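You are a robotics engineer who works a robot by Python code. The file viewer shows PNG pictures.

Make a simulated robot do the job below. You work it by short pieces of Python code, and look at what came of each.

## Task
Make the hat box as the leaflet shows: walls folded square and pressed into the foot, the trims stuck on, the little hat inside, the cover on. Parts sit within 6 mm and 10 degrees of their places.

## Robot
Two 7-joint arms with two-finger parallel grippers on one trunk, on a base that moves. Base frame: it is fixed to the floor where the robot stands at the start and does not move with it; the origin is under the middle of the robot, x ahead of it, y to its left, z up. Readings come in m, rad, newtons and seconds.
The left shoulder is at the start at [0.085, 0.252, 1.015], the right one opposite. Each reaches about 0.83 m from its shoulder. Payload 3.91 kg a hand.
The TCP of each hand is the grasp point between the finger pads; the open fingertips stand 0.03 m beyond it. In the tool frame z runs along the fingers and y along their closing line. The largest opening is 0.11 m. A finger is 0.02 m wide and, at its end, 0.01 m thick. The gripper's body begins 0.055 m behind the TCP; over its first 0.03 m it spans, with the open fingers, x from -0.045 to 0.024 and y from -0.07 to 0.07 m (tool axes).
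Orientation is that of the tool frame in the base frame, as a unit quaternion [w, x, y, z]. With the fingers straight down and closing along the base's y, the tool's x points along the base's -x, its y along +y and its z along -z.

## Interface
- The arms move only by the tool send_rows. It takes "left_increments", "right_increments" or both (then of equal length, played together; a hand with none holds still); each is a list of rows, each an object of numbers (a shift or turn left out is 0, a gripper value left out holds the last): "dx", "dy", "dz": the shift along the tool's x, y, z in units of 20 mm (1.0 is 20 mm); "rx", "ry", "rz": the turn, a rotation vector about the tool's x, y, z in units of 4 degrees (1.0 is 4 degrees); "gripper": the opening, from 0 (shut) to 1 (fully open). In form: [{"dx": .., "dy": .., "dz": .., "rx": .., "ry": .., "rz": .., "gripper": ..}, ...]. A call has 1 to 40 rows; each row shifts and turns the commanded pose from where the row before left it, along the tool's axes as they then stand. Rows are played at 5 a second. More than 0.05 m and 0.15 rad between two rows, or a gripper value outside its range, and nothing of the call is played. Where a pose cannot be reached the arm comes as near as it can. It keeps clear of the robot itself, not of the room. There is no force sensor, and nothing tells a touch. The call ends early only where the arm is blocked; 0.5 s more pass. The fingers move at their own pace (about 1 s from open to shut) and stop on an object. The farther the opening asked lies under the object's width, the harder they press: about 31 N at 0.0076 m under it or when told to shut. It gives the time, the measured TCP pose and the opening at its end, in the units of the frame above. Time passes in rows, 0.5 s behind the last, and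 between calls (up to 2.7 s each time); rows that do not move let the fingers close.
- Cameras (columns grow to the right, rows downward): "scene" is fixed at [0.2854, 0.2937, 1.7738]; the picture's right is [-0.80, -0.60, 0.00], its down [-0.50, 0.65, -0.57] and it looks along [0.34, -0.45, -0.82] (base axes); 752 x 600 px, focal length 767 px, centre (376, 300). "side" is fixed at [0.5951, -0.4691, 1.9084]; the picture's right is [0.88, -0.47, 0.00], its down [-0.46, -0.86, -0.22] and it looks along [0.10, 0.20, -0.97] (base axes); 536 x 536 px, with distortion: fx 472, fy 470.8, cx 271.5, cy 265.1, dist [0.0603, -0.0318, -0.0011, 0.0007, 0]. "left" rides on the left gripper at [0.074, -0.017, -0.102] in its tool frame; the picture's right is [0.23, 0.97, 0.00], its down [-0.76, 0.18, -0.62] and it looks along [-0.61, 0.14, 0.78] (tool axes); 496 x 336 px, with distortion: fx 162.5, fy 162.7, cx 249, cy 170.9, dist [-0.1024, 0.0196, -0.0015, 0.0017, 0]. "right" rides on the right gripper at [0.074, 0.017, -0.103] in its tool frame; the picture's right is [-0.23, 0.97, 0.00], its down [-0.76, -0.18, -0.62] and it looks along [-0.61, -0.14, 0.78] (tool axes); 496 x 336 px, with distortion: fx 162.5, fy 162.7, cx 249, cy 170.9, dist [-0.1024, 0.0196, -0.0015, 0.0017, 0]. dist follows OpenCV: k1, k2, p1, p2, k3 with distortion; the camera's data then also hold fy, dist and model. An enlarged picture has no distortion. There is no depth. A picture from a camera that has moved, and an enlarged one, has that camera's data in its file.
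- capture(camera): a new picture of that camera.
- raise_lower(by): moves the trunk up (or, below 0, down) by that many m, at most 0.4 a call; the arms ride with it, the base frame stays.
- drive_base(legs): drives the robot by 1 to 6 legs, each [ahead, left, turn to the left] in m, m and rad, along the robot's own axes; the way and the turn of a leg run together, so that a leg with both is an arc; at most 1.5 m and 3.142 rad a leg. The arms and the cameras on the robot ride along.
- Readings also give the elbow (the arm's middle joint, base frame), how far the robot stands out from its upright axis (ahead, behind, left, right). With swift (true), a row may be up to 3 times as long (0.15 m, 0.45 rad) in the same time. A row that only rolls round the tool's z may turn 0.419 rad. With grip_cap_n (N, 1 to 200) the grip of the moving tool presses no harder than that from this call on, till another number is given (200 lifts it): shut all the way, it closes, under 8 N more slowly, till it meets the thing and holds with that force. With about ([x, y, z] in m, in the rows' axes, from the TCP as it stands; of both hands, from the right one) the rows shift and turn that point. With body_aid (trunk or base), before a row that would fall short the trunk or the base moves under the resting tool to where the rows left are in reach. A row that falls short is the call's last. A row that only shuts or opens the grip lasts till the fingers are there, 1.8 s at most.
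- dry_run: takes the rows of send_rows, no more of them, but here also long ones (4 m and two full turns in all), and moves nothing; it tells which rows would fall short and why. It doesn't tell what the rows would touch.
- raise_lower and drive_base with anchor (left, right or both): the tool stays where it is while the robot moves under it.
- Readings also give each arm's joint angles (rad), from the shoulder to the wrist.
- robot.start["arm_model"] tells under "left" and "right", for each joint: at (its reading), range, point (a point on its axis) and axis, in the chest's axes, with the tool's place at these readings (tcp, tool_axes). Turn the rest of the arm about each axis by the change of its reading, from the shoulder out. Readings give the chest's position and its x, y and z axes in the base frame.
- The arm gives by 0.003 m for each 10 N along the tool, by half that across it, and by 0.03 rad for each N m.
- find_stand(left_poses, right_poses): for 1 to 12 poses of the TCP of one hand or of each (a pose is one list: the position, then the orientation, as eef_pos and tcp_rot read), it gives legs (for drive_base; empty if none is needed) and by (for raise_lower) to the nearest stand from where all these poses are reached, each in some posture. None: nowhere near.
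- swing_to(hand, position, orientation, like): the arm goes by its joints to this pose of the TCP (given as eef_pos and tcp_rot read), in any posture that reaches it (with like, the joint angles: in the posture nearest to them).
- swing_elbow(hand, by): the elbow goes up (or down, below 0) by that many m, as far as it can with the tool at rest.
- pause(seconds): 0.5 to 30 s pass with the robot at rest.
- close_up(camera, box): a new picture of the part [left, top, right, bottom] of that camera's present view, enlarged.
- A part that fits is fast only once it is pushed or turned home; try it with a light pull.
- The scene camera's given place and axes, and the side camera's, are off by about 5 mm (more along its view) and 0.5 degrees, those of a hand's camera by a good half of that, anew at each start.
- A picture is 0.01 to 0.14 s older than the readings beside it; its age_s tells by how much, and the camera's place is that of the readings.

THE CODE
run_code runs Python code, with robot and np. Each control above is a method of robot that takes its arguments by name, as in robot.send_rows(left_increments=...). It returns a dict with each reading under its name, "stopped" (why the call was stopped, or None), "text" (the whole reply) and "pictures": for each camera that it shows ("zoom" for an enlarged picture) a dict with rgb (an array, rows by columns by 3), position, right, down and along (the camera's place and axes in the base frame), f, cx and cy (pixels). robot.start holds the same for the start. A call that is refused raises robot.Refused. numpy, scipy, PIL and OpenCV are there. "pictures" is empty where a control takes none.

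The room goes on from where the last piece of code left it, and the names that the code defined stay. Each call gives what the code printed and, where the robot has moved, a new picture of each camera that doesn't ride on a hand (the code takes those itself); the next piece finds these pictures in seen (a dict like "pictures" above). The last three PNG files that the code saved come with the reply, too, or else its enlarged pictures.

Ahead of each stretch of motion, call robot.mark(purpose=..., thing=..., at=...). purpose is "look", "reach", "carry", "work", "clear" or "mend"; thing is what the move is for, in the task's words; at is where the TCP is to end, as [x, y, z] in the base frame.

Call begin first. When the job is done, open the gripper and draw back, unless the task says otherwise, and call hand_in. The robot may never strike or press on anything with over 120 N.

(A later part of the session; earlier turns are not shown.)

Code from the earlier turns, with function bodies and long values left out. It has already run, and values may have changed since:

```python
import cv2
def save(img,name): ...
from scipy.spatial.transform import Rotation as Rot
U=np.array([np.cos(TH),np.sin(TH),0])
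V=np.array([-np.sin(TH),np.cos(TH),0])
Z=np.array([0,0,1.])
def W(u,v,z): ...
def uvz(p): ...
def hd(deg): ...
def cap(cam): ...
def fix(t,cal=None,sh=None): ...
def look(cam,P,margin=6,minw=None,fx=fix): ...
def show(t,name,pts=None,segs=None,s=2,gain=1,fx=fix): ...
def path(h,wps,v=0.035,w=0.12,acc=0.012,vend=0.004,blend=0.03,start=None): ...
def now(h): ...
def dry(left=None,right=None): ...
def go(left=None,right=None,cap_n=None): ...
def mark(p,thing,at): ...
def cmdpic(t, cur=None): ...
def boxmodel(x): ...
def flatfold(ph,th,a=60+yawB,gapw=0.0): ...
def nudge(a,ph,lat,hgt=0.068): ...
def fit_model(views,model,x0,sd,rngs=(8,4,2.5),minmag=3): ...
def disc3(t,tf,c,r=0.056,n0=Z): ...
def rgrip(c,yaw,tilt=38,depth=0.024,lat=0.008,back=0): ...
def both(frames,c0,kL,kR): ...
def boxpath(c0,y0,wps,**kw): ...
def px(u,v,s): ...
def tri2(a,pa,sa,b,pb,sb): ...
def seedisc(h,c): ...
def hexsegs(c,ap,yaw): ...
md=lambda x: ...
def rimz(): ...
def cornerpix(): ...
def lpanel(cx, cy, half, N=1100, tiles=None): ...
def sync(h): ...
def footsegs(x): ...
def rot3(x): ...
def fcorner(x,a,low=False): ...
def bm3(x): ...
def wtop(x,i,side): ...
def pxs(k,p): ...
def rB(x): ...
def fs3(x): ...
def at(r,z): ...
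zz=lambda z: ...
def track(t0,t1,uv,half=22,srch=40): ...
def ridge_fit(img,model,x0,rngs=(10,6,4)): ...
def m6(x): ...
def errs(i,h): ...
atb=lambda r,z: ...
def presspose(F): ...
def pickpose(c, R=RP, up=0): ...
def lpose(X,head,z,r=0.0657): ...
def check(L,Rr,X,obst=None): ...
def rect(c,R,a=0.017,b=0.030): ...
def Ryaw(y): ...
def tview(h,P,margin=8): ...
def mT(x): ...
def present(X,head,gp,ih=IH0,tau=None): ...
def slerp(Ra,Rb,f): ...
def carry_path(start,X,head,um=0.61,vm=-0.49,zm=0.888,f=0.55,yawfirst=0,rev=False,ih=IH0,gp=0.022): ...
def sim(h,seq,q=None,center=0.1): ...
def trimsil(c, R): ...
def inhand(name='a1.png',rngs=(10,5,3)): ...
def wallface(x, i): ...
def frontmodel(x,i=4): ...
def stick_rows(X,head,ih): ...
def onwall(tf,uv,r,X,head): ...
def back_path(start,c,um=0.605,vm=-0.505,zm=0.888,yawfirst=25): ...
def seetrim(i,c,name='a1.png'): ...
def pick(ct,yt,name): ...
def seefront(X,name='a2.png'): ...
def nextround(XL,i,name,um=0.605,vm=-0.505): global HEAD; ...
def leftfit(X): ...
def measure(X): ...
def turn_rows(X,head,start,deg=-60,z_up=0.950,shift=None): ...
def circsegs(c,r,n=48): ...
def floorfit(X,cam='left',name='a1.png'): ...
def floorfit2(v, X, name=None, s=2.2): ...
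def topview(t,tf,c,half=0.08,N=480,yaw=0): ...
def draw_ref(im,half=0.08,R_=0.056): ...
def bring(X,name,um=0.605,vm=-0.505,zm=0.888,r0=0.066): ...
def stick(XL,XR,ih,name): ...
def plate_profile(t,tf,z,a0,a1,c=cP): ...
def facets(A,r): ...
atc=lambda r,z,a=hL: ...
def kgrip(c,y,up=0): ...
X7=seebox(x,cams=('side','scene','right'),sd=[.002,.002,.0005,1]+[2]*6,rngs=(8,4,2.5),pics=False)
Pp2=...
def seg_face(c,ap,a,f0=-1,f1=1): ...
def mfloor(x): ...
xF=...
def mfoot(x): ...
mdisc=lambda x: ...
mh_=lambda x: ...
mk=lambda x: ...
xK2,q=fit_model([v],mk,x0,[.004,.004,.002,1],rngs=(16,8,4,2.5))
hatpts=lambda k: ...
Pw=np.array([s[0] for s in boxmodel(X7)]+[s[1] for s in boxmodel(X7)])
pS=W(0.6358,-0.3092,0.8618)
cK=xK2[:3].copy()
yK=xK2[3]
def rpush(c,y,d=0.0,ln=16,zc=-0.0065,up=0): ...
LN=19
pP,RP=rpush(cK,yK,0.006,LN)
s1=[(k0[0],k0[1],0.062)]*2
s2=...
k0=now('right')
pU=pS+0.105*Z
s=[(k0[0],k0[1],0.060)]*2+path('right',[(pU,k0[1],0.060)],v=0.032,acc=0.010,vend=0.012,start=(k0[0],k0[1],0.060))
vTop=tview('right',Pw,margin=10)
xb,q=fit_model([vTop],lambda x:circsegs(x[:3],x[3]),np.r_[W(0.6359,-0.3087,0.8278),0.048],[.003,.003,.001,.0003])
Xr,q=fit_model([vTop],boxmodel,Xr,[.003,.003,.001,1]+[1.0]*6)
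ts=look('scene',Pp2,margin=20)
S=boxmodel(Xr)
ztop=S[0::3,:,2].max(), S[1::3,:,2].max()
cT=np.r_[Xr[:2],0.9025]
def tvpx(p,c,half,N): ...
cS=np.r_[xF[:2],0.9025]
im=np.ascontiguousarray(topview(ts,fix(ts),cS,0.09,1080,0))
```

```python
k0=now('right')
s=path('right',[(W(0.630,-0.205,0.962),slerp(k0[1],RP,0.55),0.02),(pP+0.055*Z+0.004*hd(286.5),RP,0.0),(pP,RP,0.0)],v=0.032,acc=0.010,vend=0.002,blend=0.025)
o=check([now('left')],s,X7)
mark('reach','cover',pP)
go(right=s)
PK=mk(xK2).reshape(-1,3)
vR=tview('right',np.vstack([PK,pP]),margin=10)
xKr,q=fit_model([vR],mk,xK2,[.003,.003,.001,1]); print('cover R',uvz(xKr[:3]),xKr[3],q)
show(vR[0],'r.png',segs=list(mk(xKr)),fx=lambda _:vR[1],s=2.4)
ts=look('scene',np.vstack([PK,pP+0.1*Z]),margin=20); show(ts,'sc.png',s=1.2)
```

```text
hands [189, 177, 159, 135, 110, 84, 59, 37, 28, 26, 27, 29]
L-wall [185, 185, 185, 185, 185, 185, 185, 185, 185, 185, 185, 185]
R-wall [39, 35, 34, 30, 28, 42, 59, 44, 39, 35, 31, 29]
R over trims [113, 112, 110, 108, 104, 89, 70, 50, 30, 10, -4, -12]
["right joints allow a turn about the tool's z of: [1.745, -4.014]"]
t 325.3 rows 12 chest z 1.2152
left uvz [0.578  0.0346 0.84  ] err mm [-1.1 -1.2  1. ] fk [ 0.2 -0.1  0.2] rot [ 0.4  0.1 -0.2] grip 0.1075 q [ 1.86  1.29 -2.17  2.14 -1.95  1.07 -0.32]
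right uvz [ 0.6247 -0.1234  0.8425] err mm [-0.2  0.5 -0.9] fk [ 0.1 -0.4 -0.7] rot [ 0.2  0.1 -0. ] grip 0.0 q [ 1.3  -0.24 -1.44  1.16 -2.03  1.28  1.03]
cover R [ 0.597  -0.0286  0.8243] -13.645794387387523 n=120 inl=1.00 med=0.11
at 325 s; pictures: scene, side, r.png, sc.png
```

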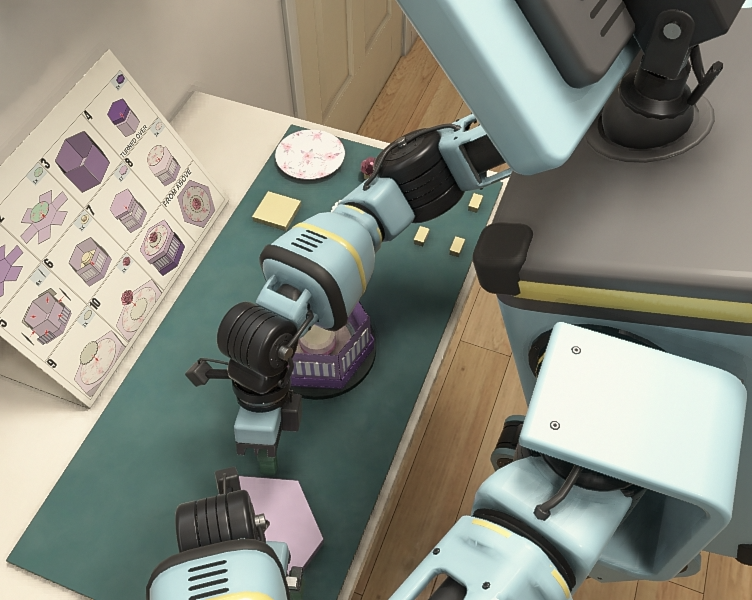

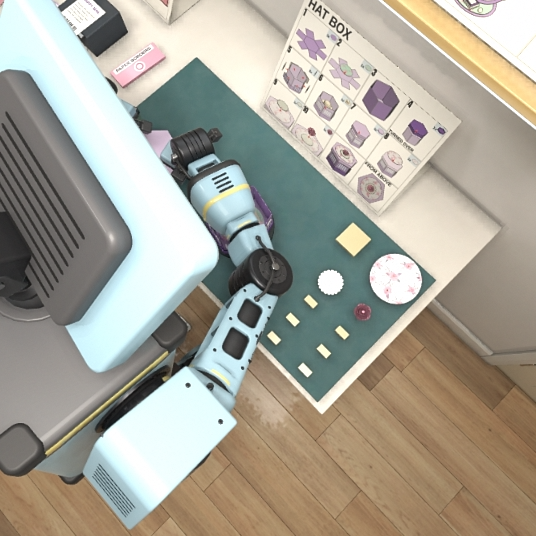

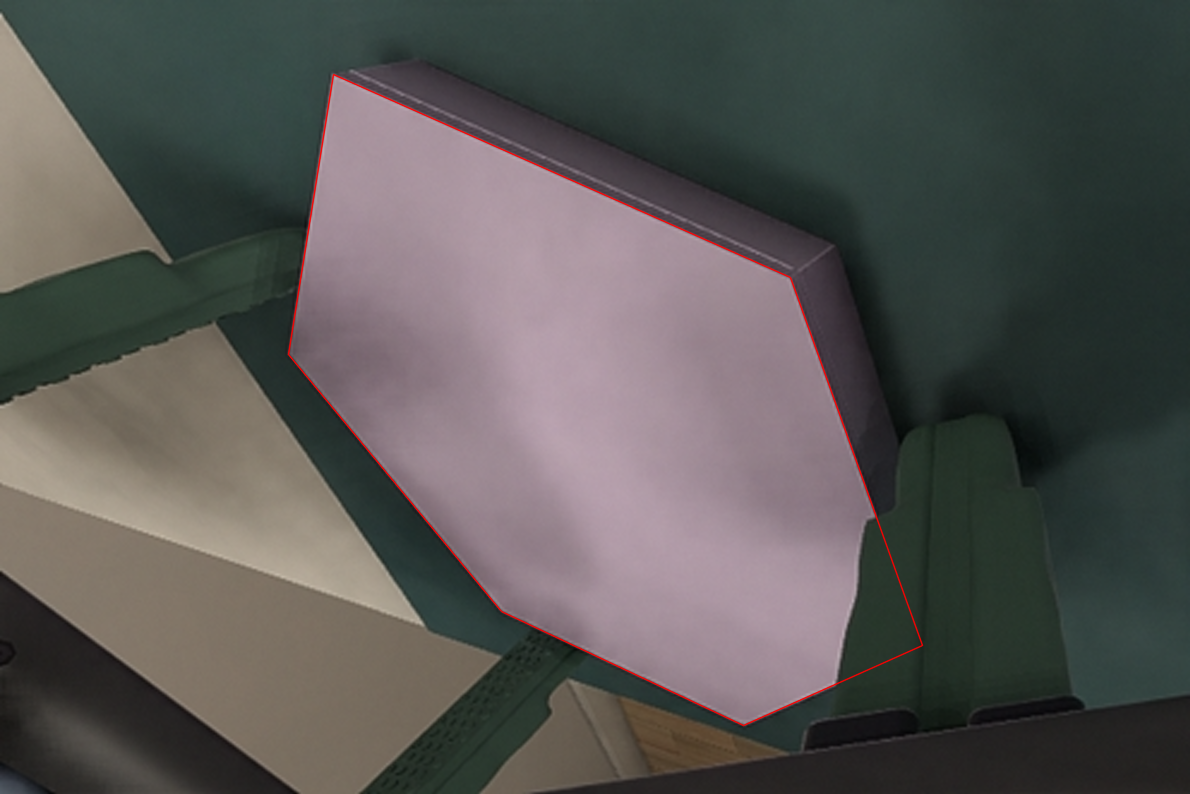

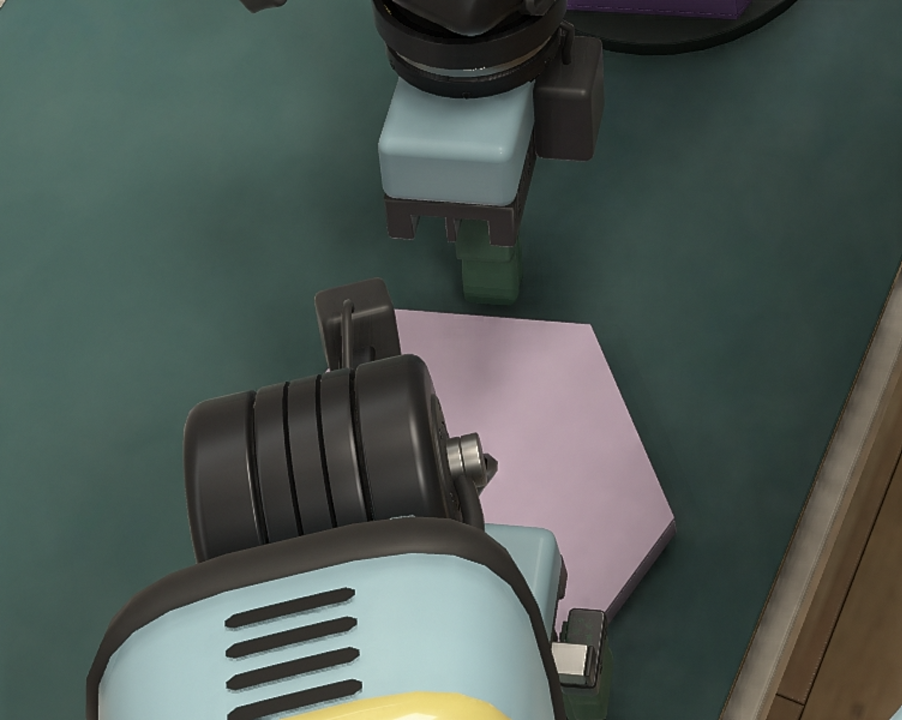

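```python
cKr=xKr[:3].copy(); cKr[2]=0.8240
pC,RC=rpush(cKr,-13.6,-0.001,LN); pC2,_=rpush(cKr,-13.6,-0.005,LN)
kl=now('left')
sR=path('right',[(pC,RC,0.0)],v=0.005,acc=0.003,vend=0.001); n1=len(sR)
sL=[(kl[0],kl[1],g) for g in np.linspace(0.108,0.103,n1)]+[(kl[0],kl[1],0.089)]*5
sR+=[(pC,RC,0.0)]*1+[(pC+(pC2-pC)*f,RC,0.0) for f in (0.35,0.7,1,1)]
print(n1,len(sL),len(sR))
mark('reach','cover',pC2)
go(left=sL,right=sR,cap_n=12)
vR=tview('right',np.vstack([PK,pP]),margin=10)
xKr2,q=fit_model([vR],mk,xKr,[.003,.003,.001,1]); print('cover R',uvz(xKr2[:3]),xKr2[3],q)
show(vR[0],'r.png',segs=list(mk(xKr2)),fx=lambda _:vR[1],s=2.4,gain=1.4)
tL=cap('left'); vL=(tL,cmdpic(tL)); xKl2,q=fit_model([vL],mk,xK2,[.003,.003,.001,1]); print('cover L',uvz(xKl2[:3]),xKl2[3],q)
show(tL,'l.png',fx=cmdpic,s=2)
```

```text
3 8 8
["left joints allow a turn about the tool's z of: [2.618, -3.316]", "right joints allow a turn about the tool's z of: [1.047, -4.014]"]
t 327.6 rows 8 chest z 1.2152
left uvz [0.578  0.0346 0.84  ] err mm [-1.6 -0.5 -0.2] fk [-0.5  1.   0.3] rot [0.5 0.2 0. ] grip 0.0996 q [ 1.86  1.29 -2.17  2.14 -1.95  1.07 -0.32]
right uvz [ 0.6214 -0.1113  0.8426] err mm [ 0.8 -2.7  1.1] fk [ 1.  -2.6  0.2] rot [-0.1  0.  -0.1] grip 0.0 q [ 1.31 -0.27 -1.44  1.12 -2.03  1.28  1.03]
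cover R [ 0.5953 -0.025   0.8247] -13.193598921311745 n=117 inl=0.97 med=0.12
cover L [ 0.5962 -0.0281  0.8218] -13.64065951854645 n=56 inl=0.86 med=0.22
at 328 s; pictures: scene, side, r.png, l.png
```

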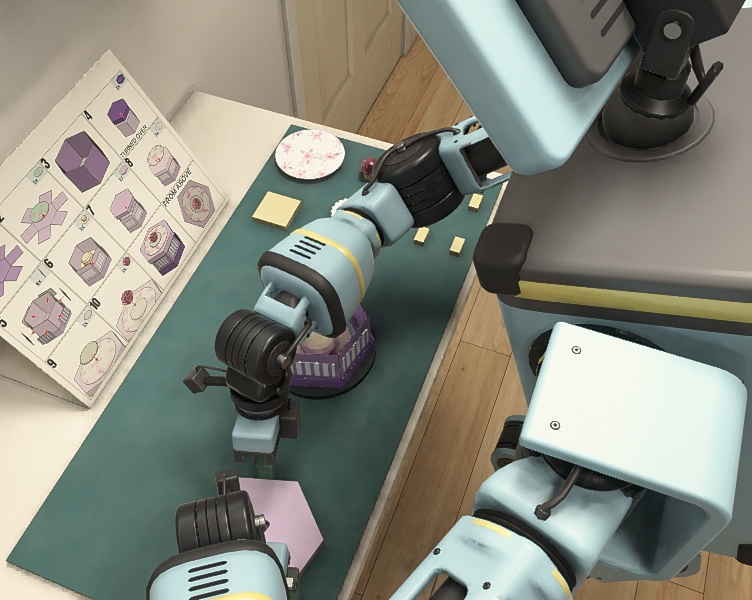

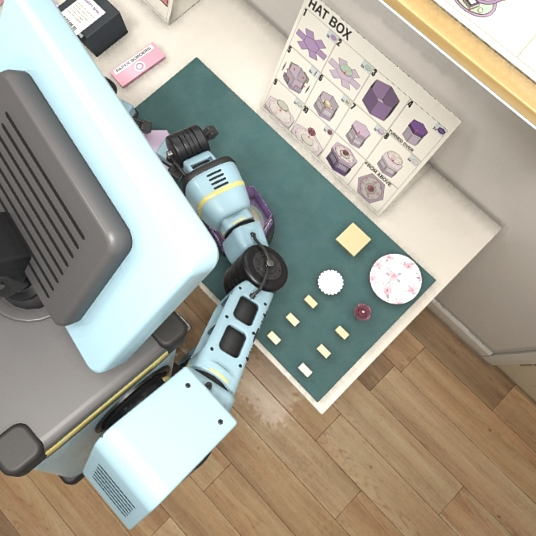

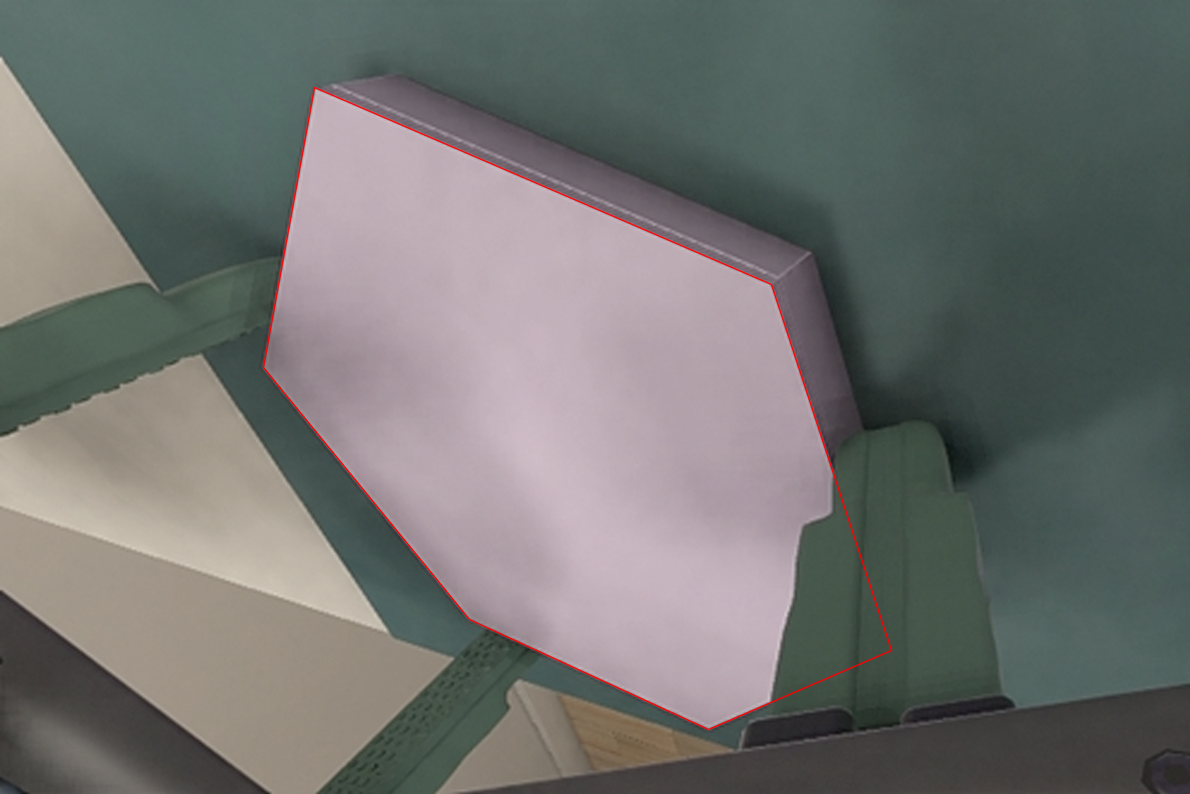

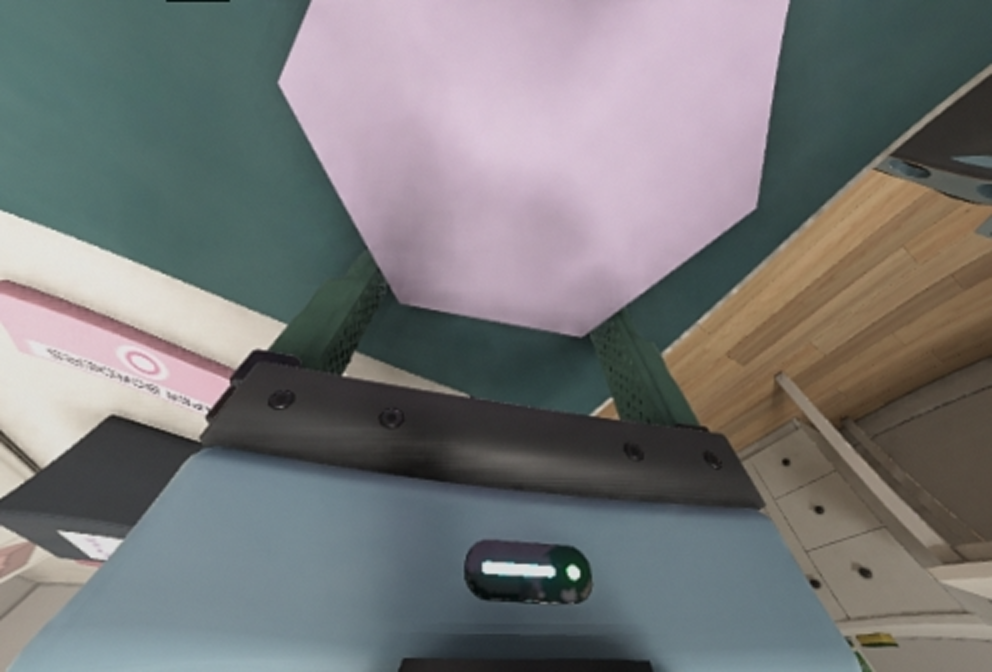

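```python
kL0=now('left'); kR0=now('right'); c0=W(0.5963,-0.0275,0.824)
fr=boxpath(c0,0,[(c0+0.03*Z,0)],v=0.012,acc=0.004,vend=0.006)
L,Rr=both(fr,c0,kL0,kR0)
cOver=W(0.6362,-0.3128,0.930)
fr2=boxpath(c0+0.03*Z,0,[(c0+0.115*Z+0.012*hd(280),0),(cOver+0.012*Z+0.03*hd(100),0.5),(cOver,0.5)],v=0.022,acc=0.005,vend=0.002,blend=0.03)
L2,R2=both(fr2,c0,kL0,kR0)
o=check(L+L2,Rr+R2,X7); dry(L+L2,Rr+R2)
mark('carry','cover',L[-1][0])
go(L,Rr)
vR=tview('right',np.vstack([PK+0.03*Z,pP+0.03*Z]),margin=10)
def mk6(x):
    S=hexsegs(np.zeros(3),0.072,x[3]); Rt=Rot.from_rotvec(np.radians(x[4])*U+np.radians(x[5])*V).as_matrix()
    return x[:3]+S@Rt.T
x6,q=fit_model([vR],mk6,np.r_[xKr2[:3]+0.03*Z,xKr2[3],0,0],[.003,.003,.002,1,2,2]); print('cover R',uvz(x6[:3]),x6[3:].round(1),q)
show(vR[0],'r.png',segs=list(mk6(x6)),fx=lambda _:vR[1],s=2.4,gain=1.4)
tL=cap('left'); show(tL,'l.png',fx=cmdpic,s=2)
```

```text
hands [18, 18, 18, 18, 18, 18, 18, 18, 18, 18, 18, 18, 18, 18, 18, 18, 18, 18, 18, 18, 18, 18, 18, 18, 18, 18, 18]
L-wall [185, 186, 188, 190, 192, 193, 194, 197, 201, 208, 216, 214, 202, 188, 176, 165, 144, 123, 102, 81, 62, 45, 32, 23, 18, 15, 13]
R-wall [42, 43, 46, 48, 51, 51, 52, 54, 59, 70, 83, 89, 83, 65, 49, 32, 24, 30, 39, 49, 45, 37, 26, 22, 21, 21, 21]
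R over trims [-10, -5, 2, 11, 18, 21, 27, 37, 51, 69, 89, 101, 103, 104, 104, 104, 104, 105, 105, 105, 106, 106, 104, 102, 99, 96, 94]
every row is in reach
["left joints allow a turn about the tool's z of: [2.618, -3.316]", "right joints allow a turn about the tool's z of: [1.396, -4.014]"]
t 329.2 rows 5 chest z 1.2151
left uvz [0.578  0.0346 0.87  ] err mm [-0.5  0.7 -1.3] fk [-0.2  1.3 -1. ] rot [0.4 0.2 0. ] grip 0.0993 q [ 1.92  1.33 -2.13  2.19 -1.9   1.15 -0.35]
right uvz [ 0.6214 -0.1113  0.8726] err mm [ 1.  -3.1 -1. ] fk [ 1.  -1.8 -1.4] rot [-0.2  0.  -0.1] grip 0.0 q [ 1.35 -0.26 -1.41  1.17 -2.01  1.34  1.07]
cover R [ 0.5952 -0.0248  0.855 ] [-13.2   0.6   0.2] n=116 inl=0.96 med=0.05
at 329 s; pictures: scene, side, r.png, l.png
```

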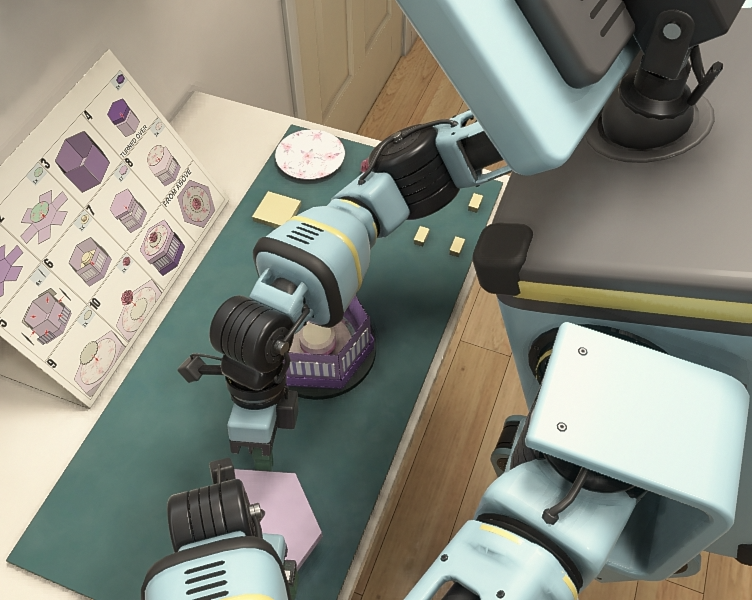

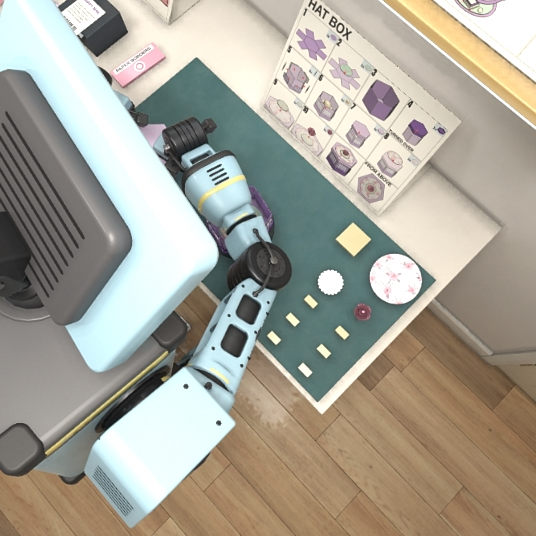

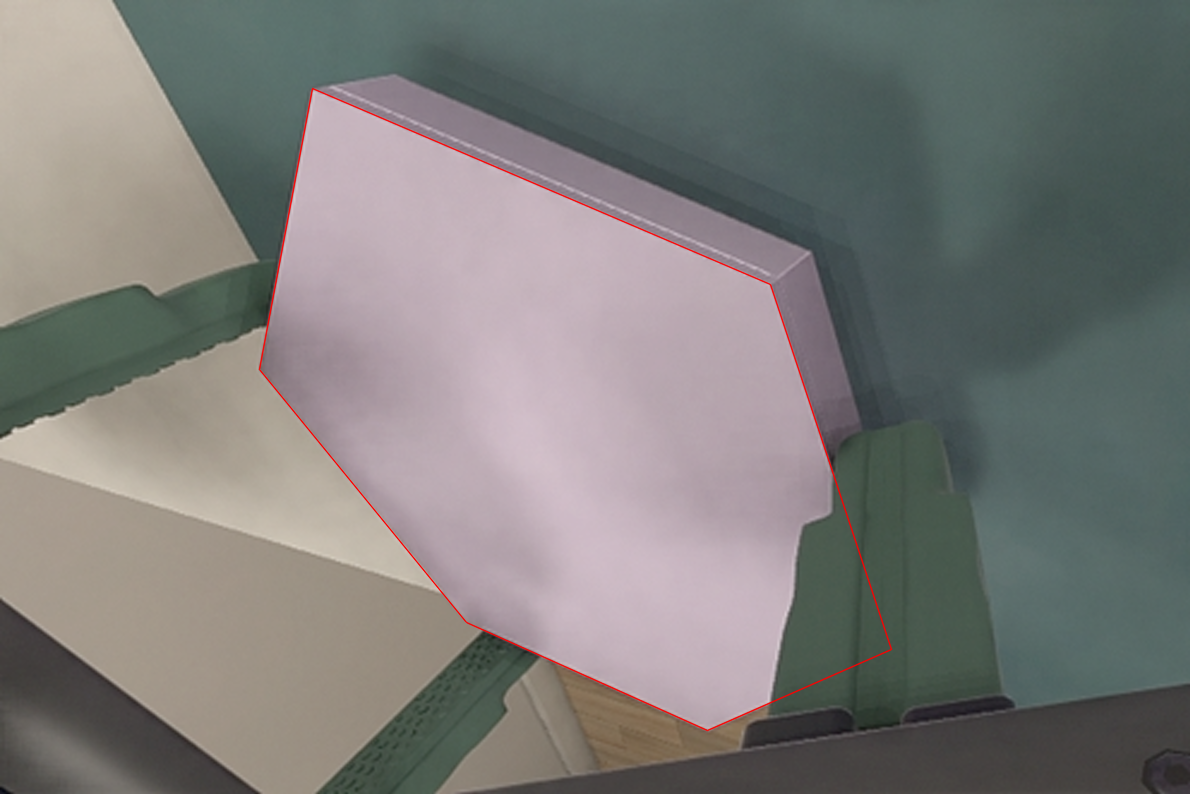

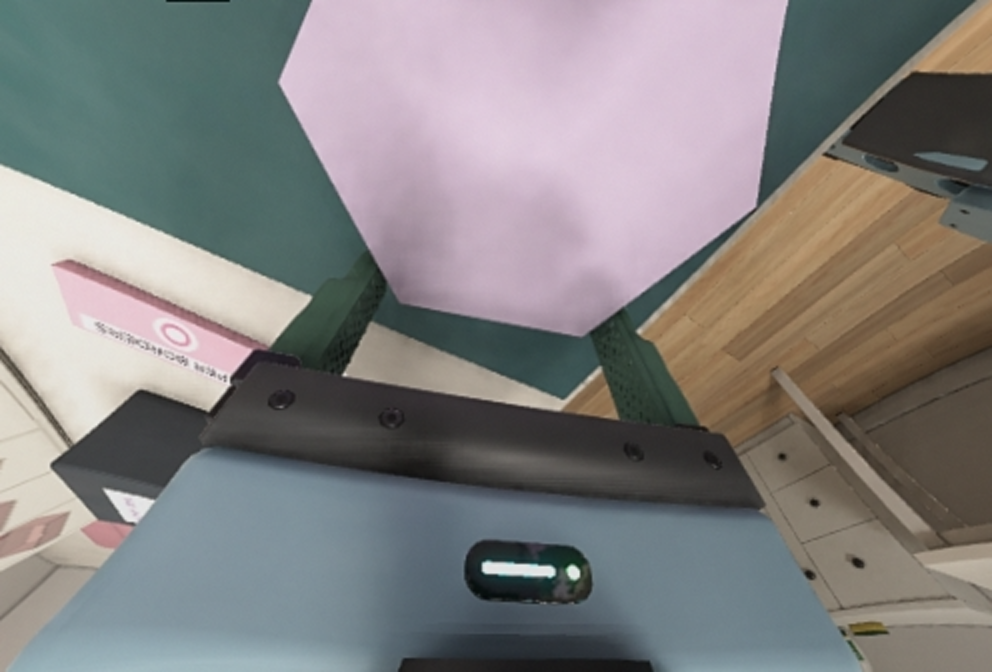

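```python
R2=[(k[0]+0.0007*min(1,i/10)*hd(106.5),k[1],k[2]) for i,k in enumerate(R2)]
mark('carry','cover',L2[-1][0])
go(L2,R2)
PKo=mk(np.r_[cOver,-13]).reshape(-1,3)
vR=tview('right',np.vstack([PKo,Pw]),margin=10)
x6,q=fit_model([vR],mk6,np.r_[cOver+W(-0.001,0.0027,0.001)-W(0,0,0),-12.7,0.6,0.2],[.003,.003,.002,1,2,2]); print('cover R',uvz(x6[:3]),x6[3:].round(1),q)
show(vR[0],'r.png',segs=list(mk6(x6)),fx=lambda _:vR[1],s=2.4,gain=1.4)
tL=cap('left'); show(tL,'l.png',fx=cmdpic,s=2)
ts=look('scene',np.vstack([PKo,Pw]),margin=20); show(ts,'sc.png',s=1.4,gain=1.2)
```

```text
["left joints allow a turn about the tool's z of: [3.316, -2.618]", "right joints allow a turn about the tool's z of: [2.269, -3.84]"]
t 333.9 rows 22 chest z 1.2162
left uvz [ 0.6174 -0.2509  0.946 ] err mm [-2.1  1.4 -1.6] fk [-4.2  1.9 -1.6] rot [0.6 0.3 0.4] grip 0.0989 q [ 1.94  0.47 -1.87  2.06 -1.66  1.32  0.33]
right uvz [ 0.6618 -0.3957  0.9486] err mm [ 0.5 -3.5 -1.1] fk [ 0.2 -2.7 -0.5] rot [-0.3  0.1  0.1] grip 0.0 q [ 1.36  0.53 -1.17  1.88 -1.78  1.54  0.93]
cover R [ 0.634  -0.3098  0.93  ] [-11.9  -0.1   0. ] n=110 inl=0.95 med=0.08
at 334 s; pictures: scene, side, r.png, l.png, sc.png
```

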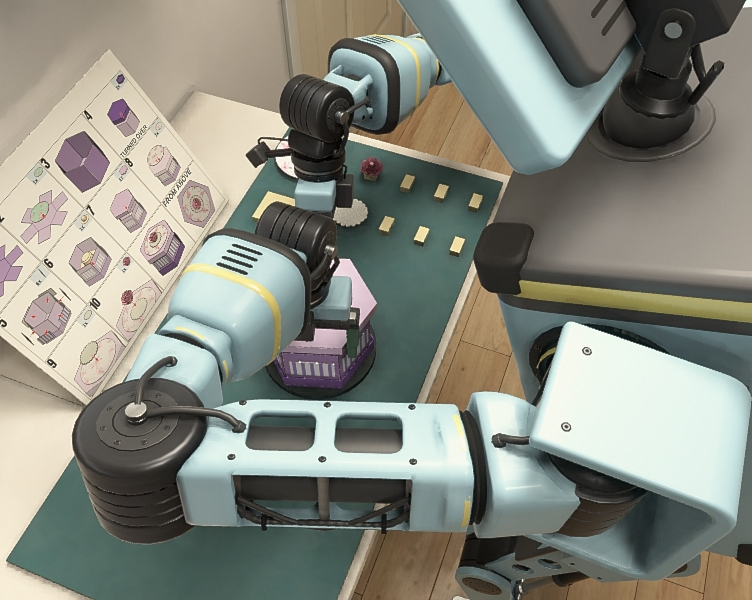

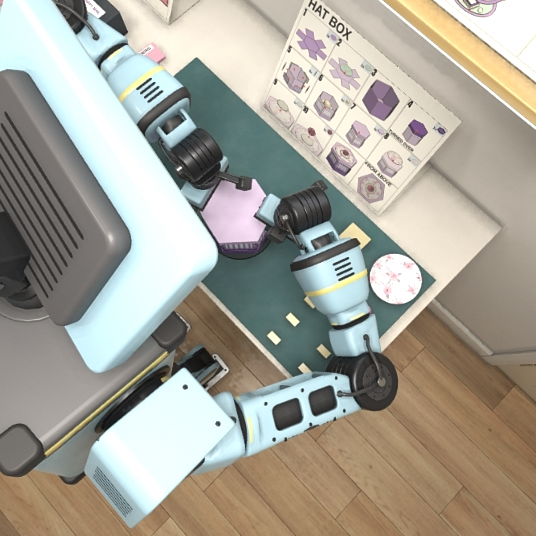

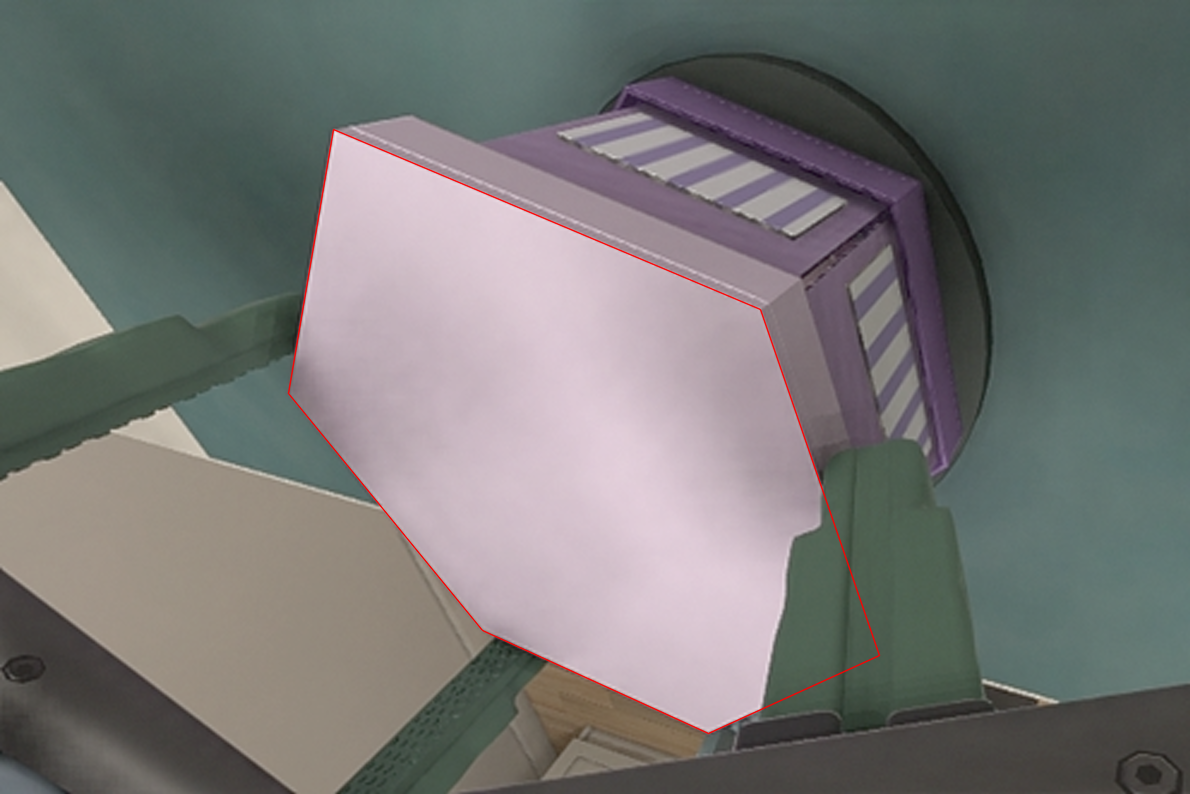

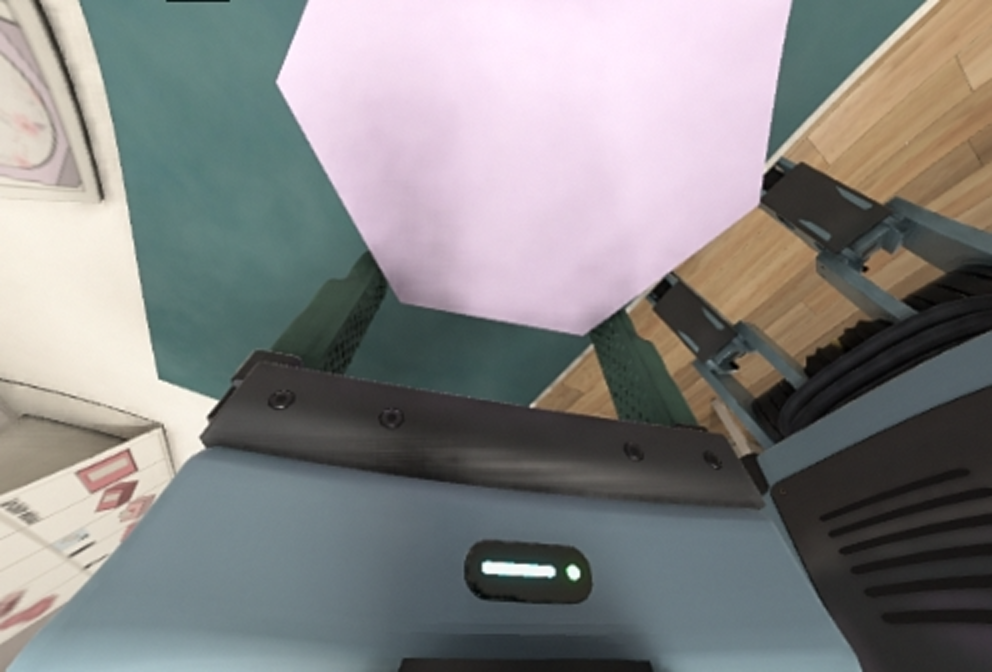

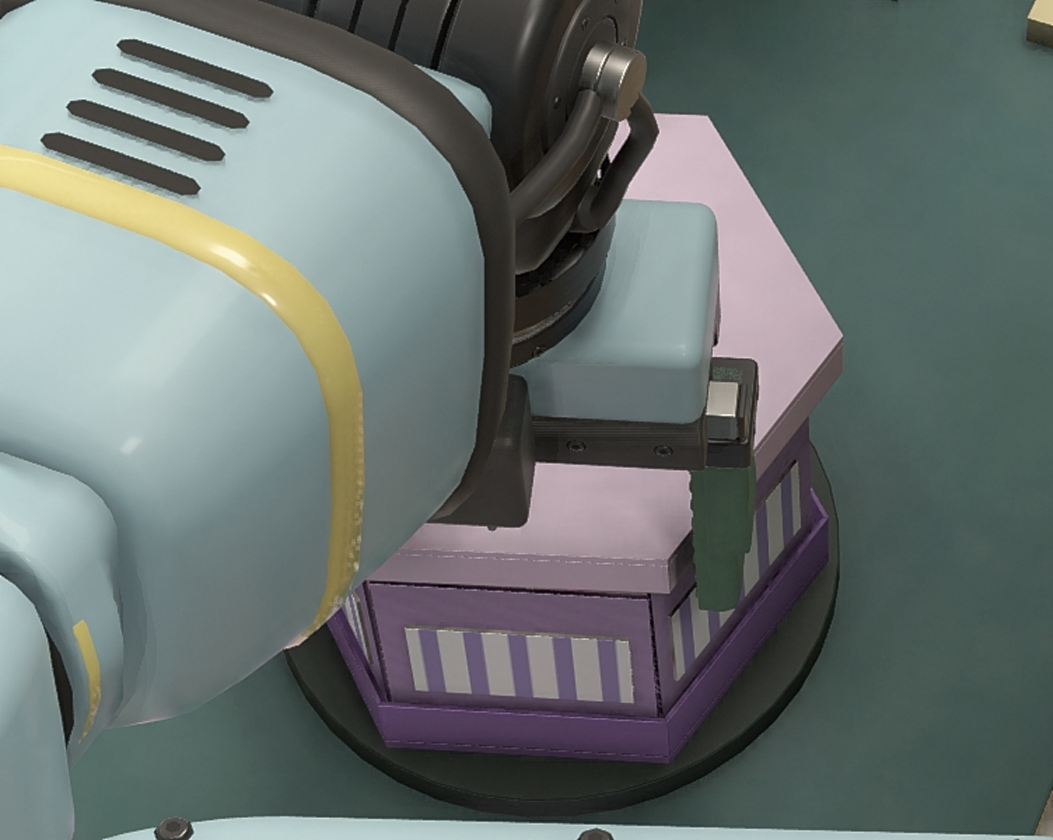

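```python
td=look('side',np.vstack([PKo,Pw]),margin=10)
vS=(ts,fix(ts)); vD=(td,fix(td))
def mkfull(x):
    return np.concatenate([hexsegs(x[:3],0.072,x[3])])
xKf,q=fit_model([vS,vD],mk,np.r_[W(0.6345,-0.3125,0.9285),-12.3],[.003,.003,.002,1],rngs=(10,5,2.5)); print('cover fixed',uvz(xKf[:3]),xKf[3],q)
show(ts,'sc.png',segs=list(mk(xKf))+list(hexsegs(xKf[:3]-0.017*Z,0.072,xKf[3])),s=1.4,gain=1.2)
show(td,'sd.png',segs=list(mk(xKf)),s=2)
# the foot and the plate in the right camera
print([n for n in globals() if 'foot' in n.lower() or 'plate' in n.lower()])
show(vR[0],'r.png',segs=list(boxmodel(Xr))+list(hexsegs(np.r_[Xr[:2],0.836],0.072,-12.8)),fx=lambda _:vR[1],s=2.4,gain=1.4)
```

```text
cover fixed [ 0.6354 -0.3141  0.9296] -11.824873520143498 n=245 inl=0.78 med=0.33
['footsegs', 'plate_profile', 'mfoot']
at 334 s; pictures: sc.png, sd.png, r.png
```

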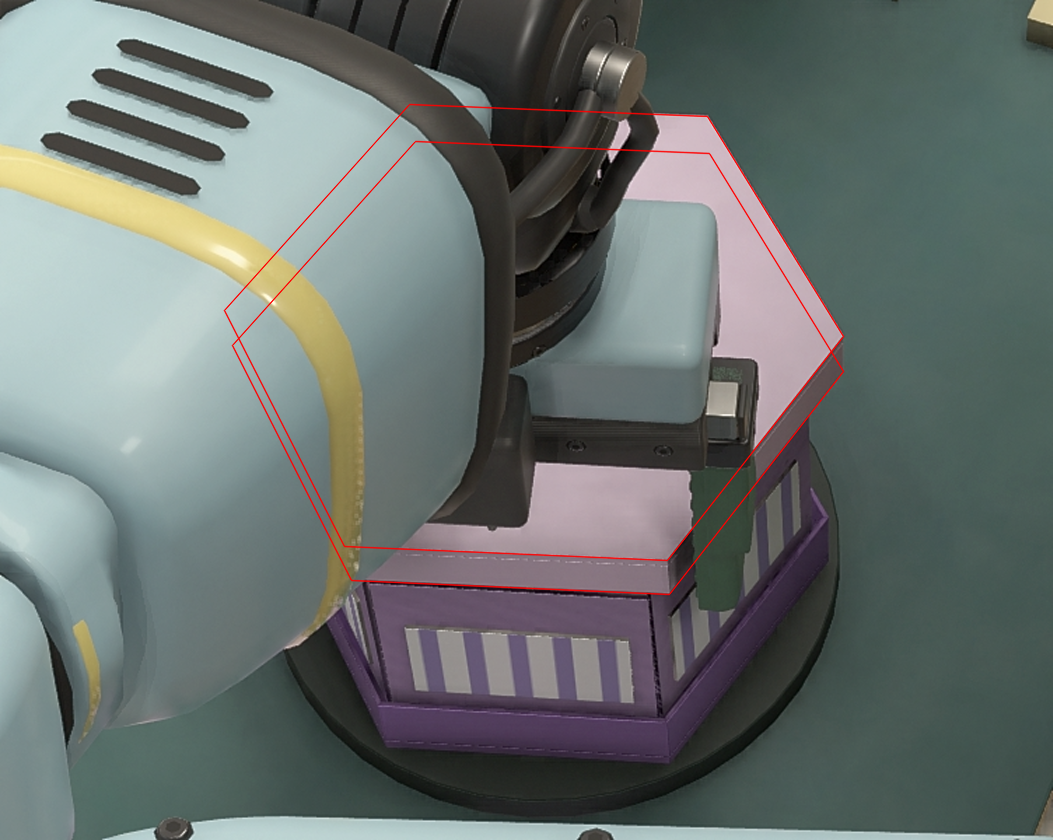

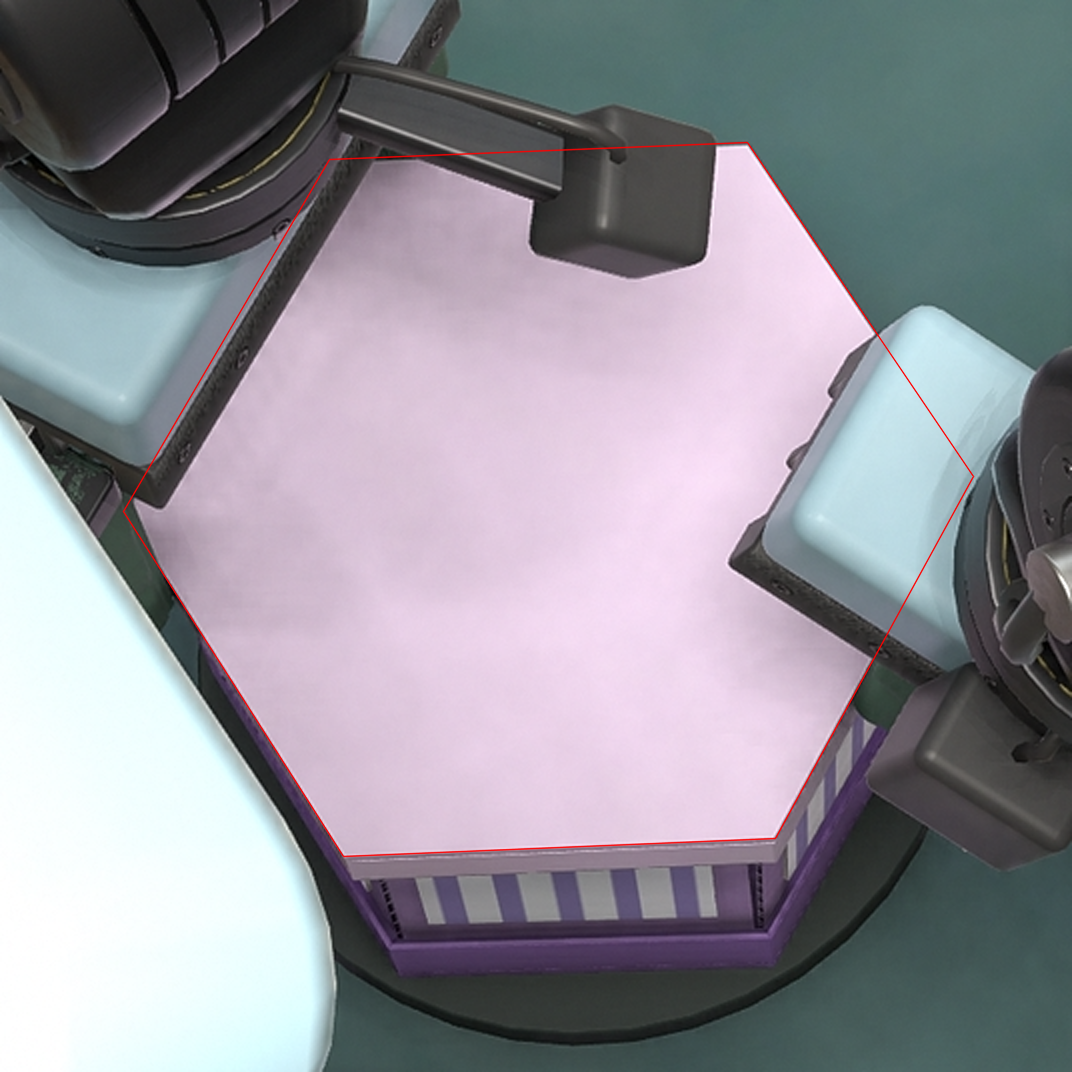

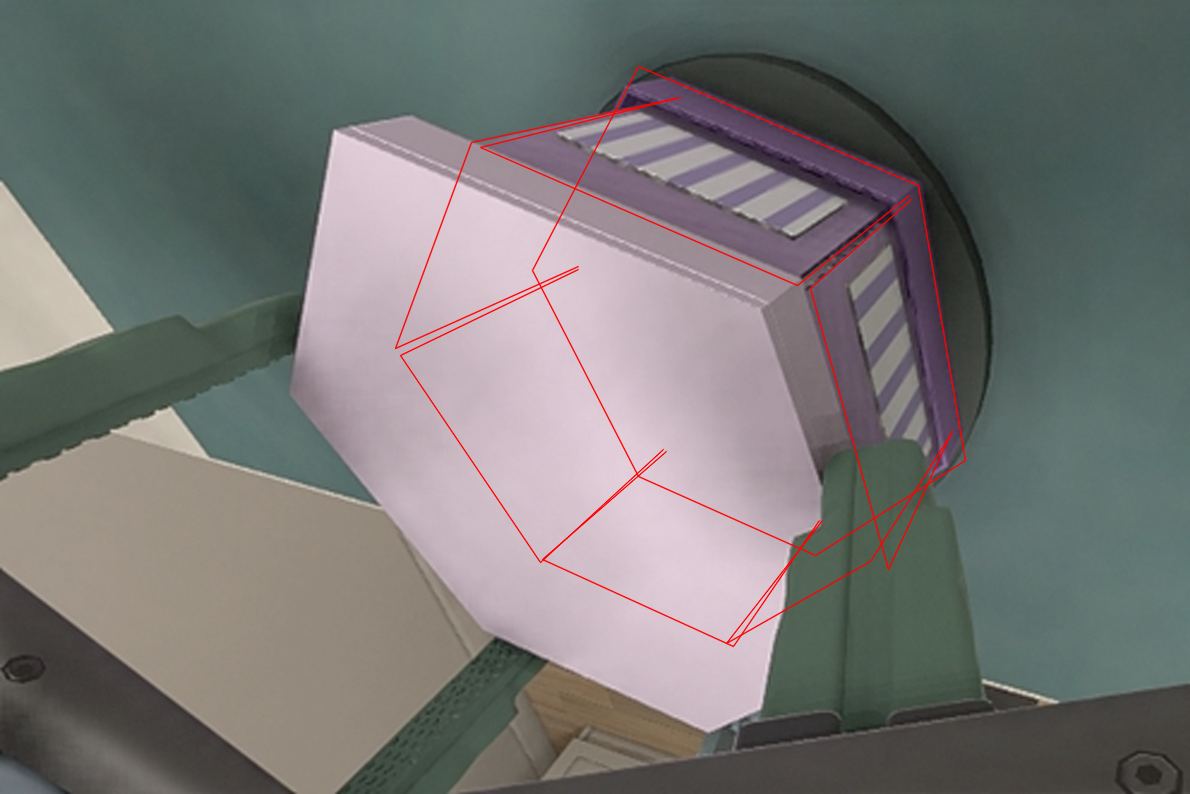

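```python
kL1=now('left'); kR1=now('right'); c1=xKf[:3].copy()
dxy=0.0017*U+0.0011*V
fr=boxpath(c1,0,[(c1+dxy-0.005*Z,-0.9),(c1+dxy-0.015*Z,-0.9)],v=0.005,acc=0.002,vend=0.002,blend=0.002)
L,Rr=both(fr,c1,kL1,kR1); print(len(L))
mark('carry','cover',L[-1][0])
go(L,Rr)
def seecover(cg,yw,pics=True):
    P_=np.vstack([mk(np.r_[cg,yw]).reshape(-1,3),Pw])
    vR=tview('right',P_,margin=10); ts=look('scene',P_,margin=15); td=look('side',P_,margin=10)
    xf,q=fit_model([(ts,fix(ts)),(td,fix(td))],mk,np.r_[cg,yw],[.003,.003,.002,1],rngs=(10,5,2.5)); print('cover fixed',uvz(xf[:3]),xf[3].round(1),q)
    x6,q=fit_model([vR],mk6,np.r_[cg-0.0014*U+0.0043*V,yw,0,0],[.003,.003,.002,1,2,2]); print('cover R',uvz(x6[:3]),x6[3:].round(1),q)
    show(vR[0],'r.png',fx=lambda _:vR[1],s=2.2,gain=1.4); show(ts,'sc.png',s=1.3,gain=1.2); show(td,'sd.png',s=1.6)
    return xf,x6
xKf2,x6=seecover(c1+dxy-0.015*Z,-12.7)
```

```text
6
["left joints allow a turn about the tool's z of: [3.316, -2.967]", "right joints allow a turn about the tool's z of: [2.094, -3.84]"]
t 335.3 rows 6 chest z 1.2162
left uvz [ 0.6201 -0.2495  0.931 ] err mm [-0.8  1.1 -0.9] fk [-3.3  1.5 -1.2] rot [ 0.4  0.2 -0. ] grip 0.0989 q [ 1.91  0.47 -1.89  2.05 -1.69  1.3   0.3 ]
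right uvz [ 0.6622 -0.395   0.9336] err mm [ 0.8 -3.   0.3] fk [-0.2 -3.6  0.3] rot [-0.2  0.1  0.3] grip 0.0 q [ 1.33  0.53 -1.18  1.87 -1.8   1.52  0.92]
cover fixed [ 0.6375 -0.3137  0.9151] -12.9 n=255 inl=0.78 med=0.43
cover R [ 0.6363 -0.3083  0.9146] [-13.3  -0.4  -0.1] n=112 inl=0.96 med=0.06
at 335 s; pictures: scene, side, r.png, sc.png, sd.png
```

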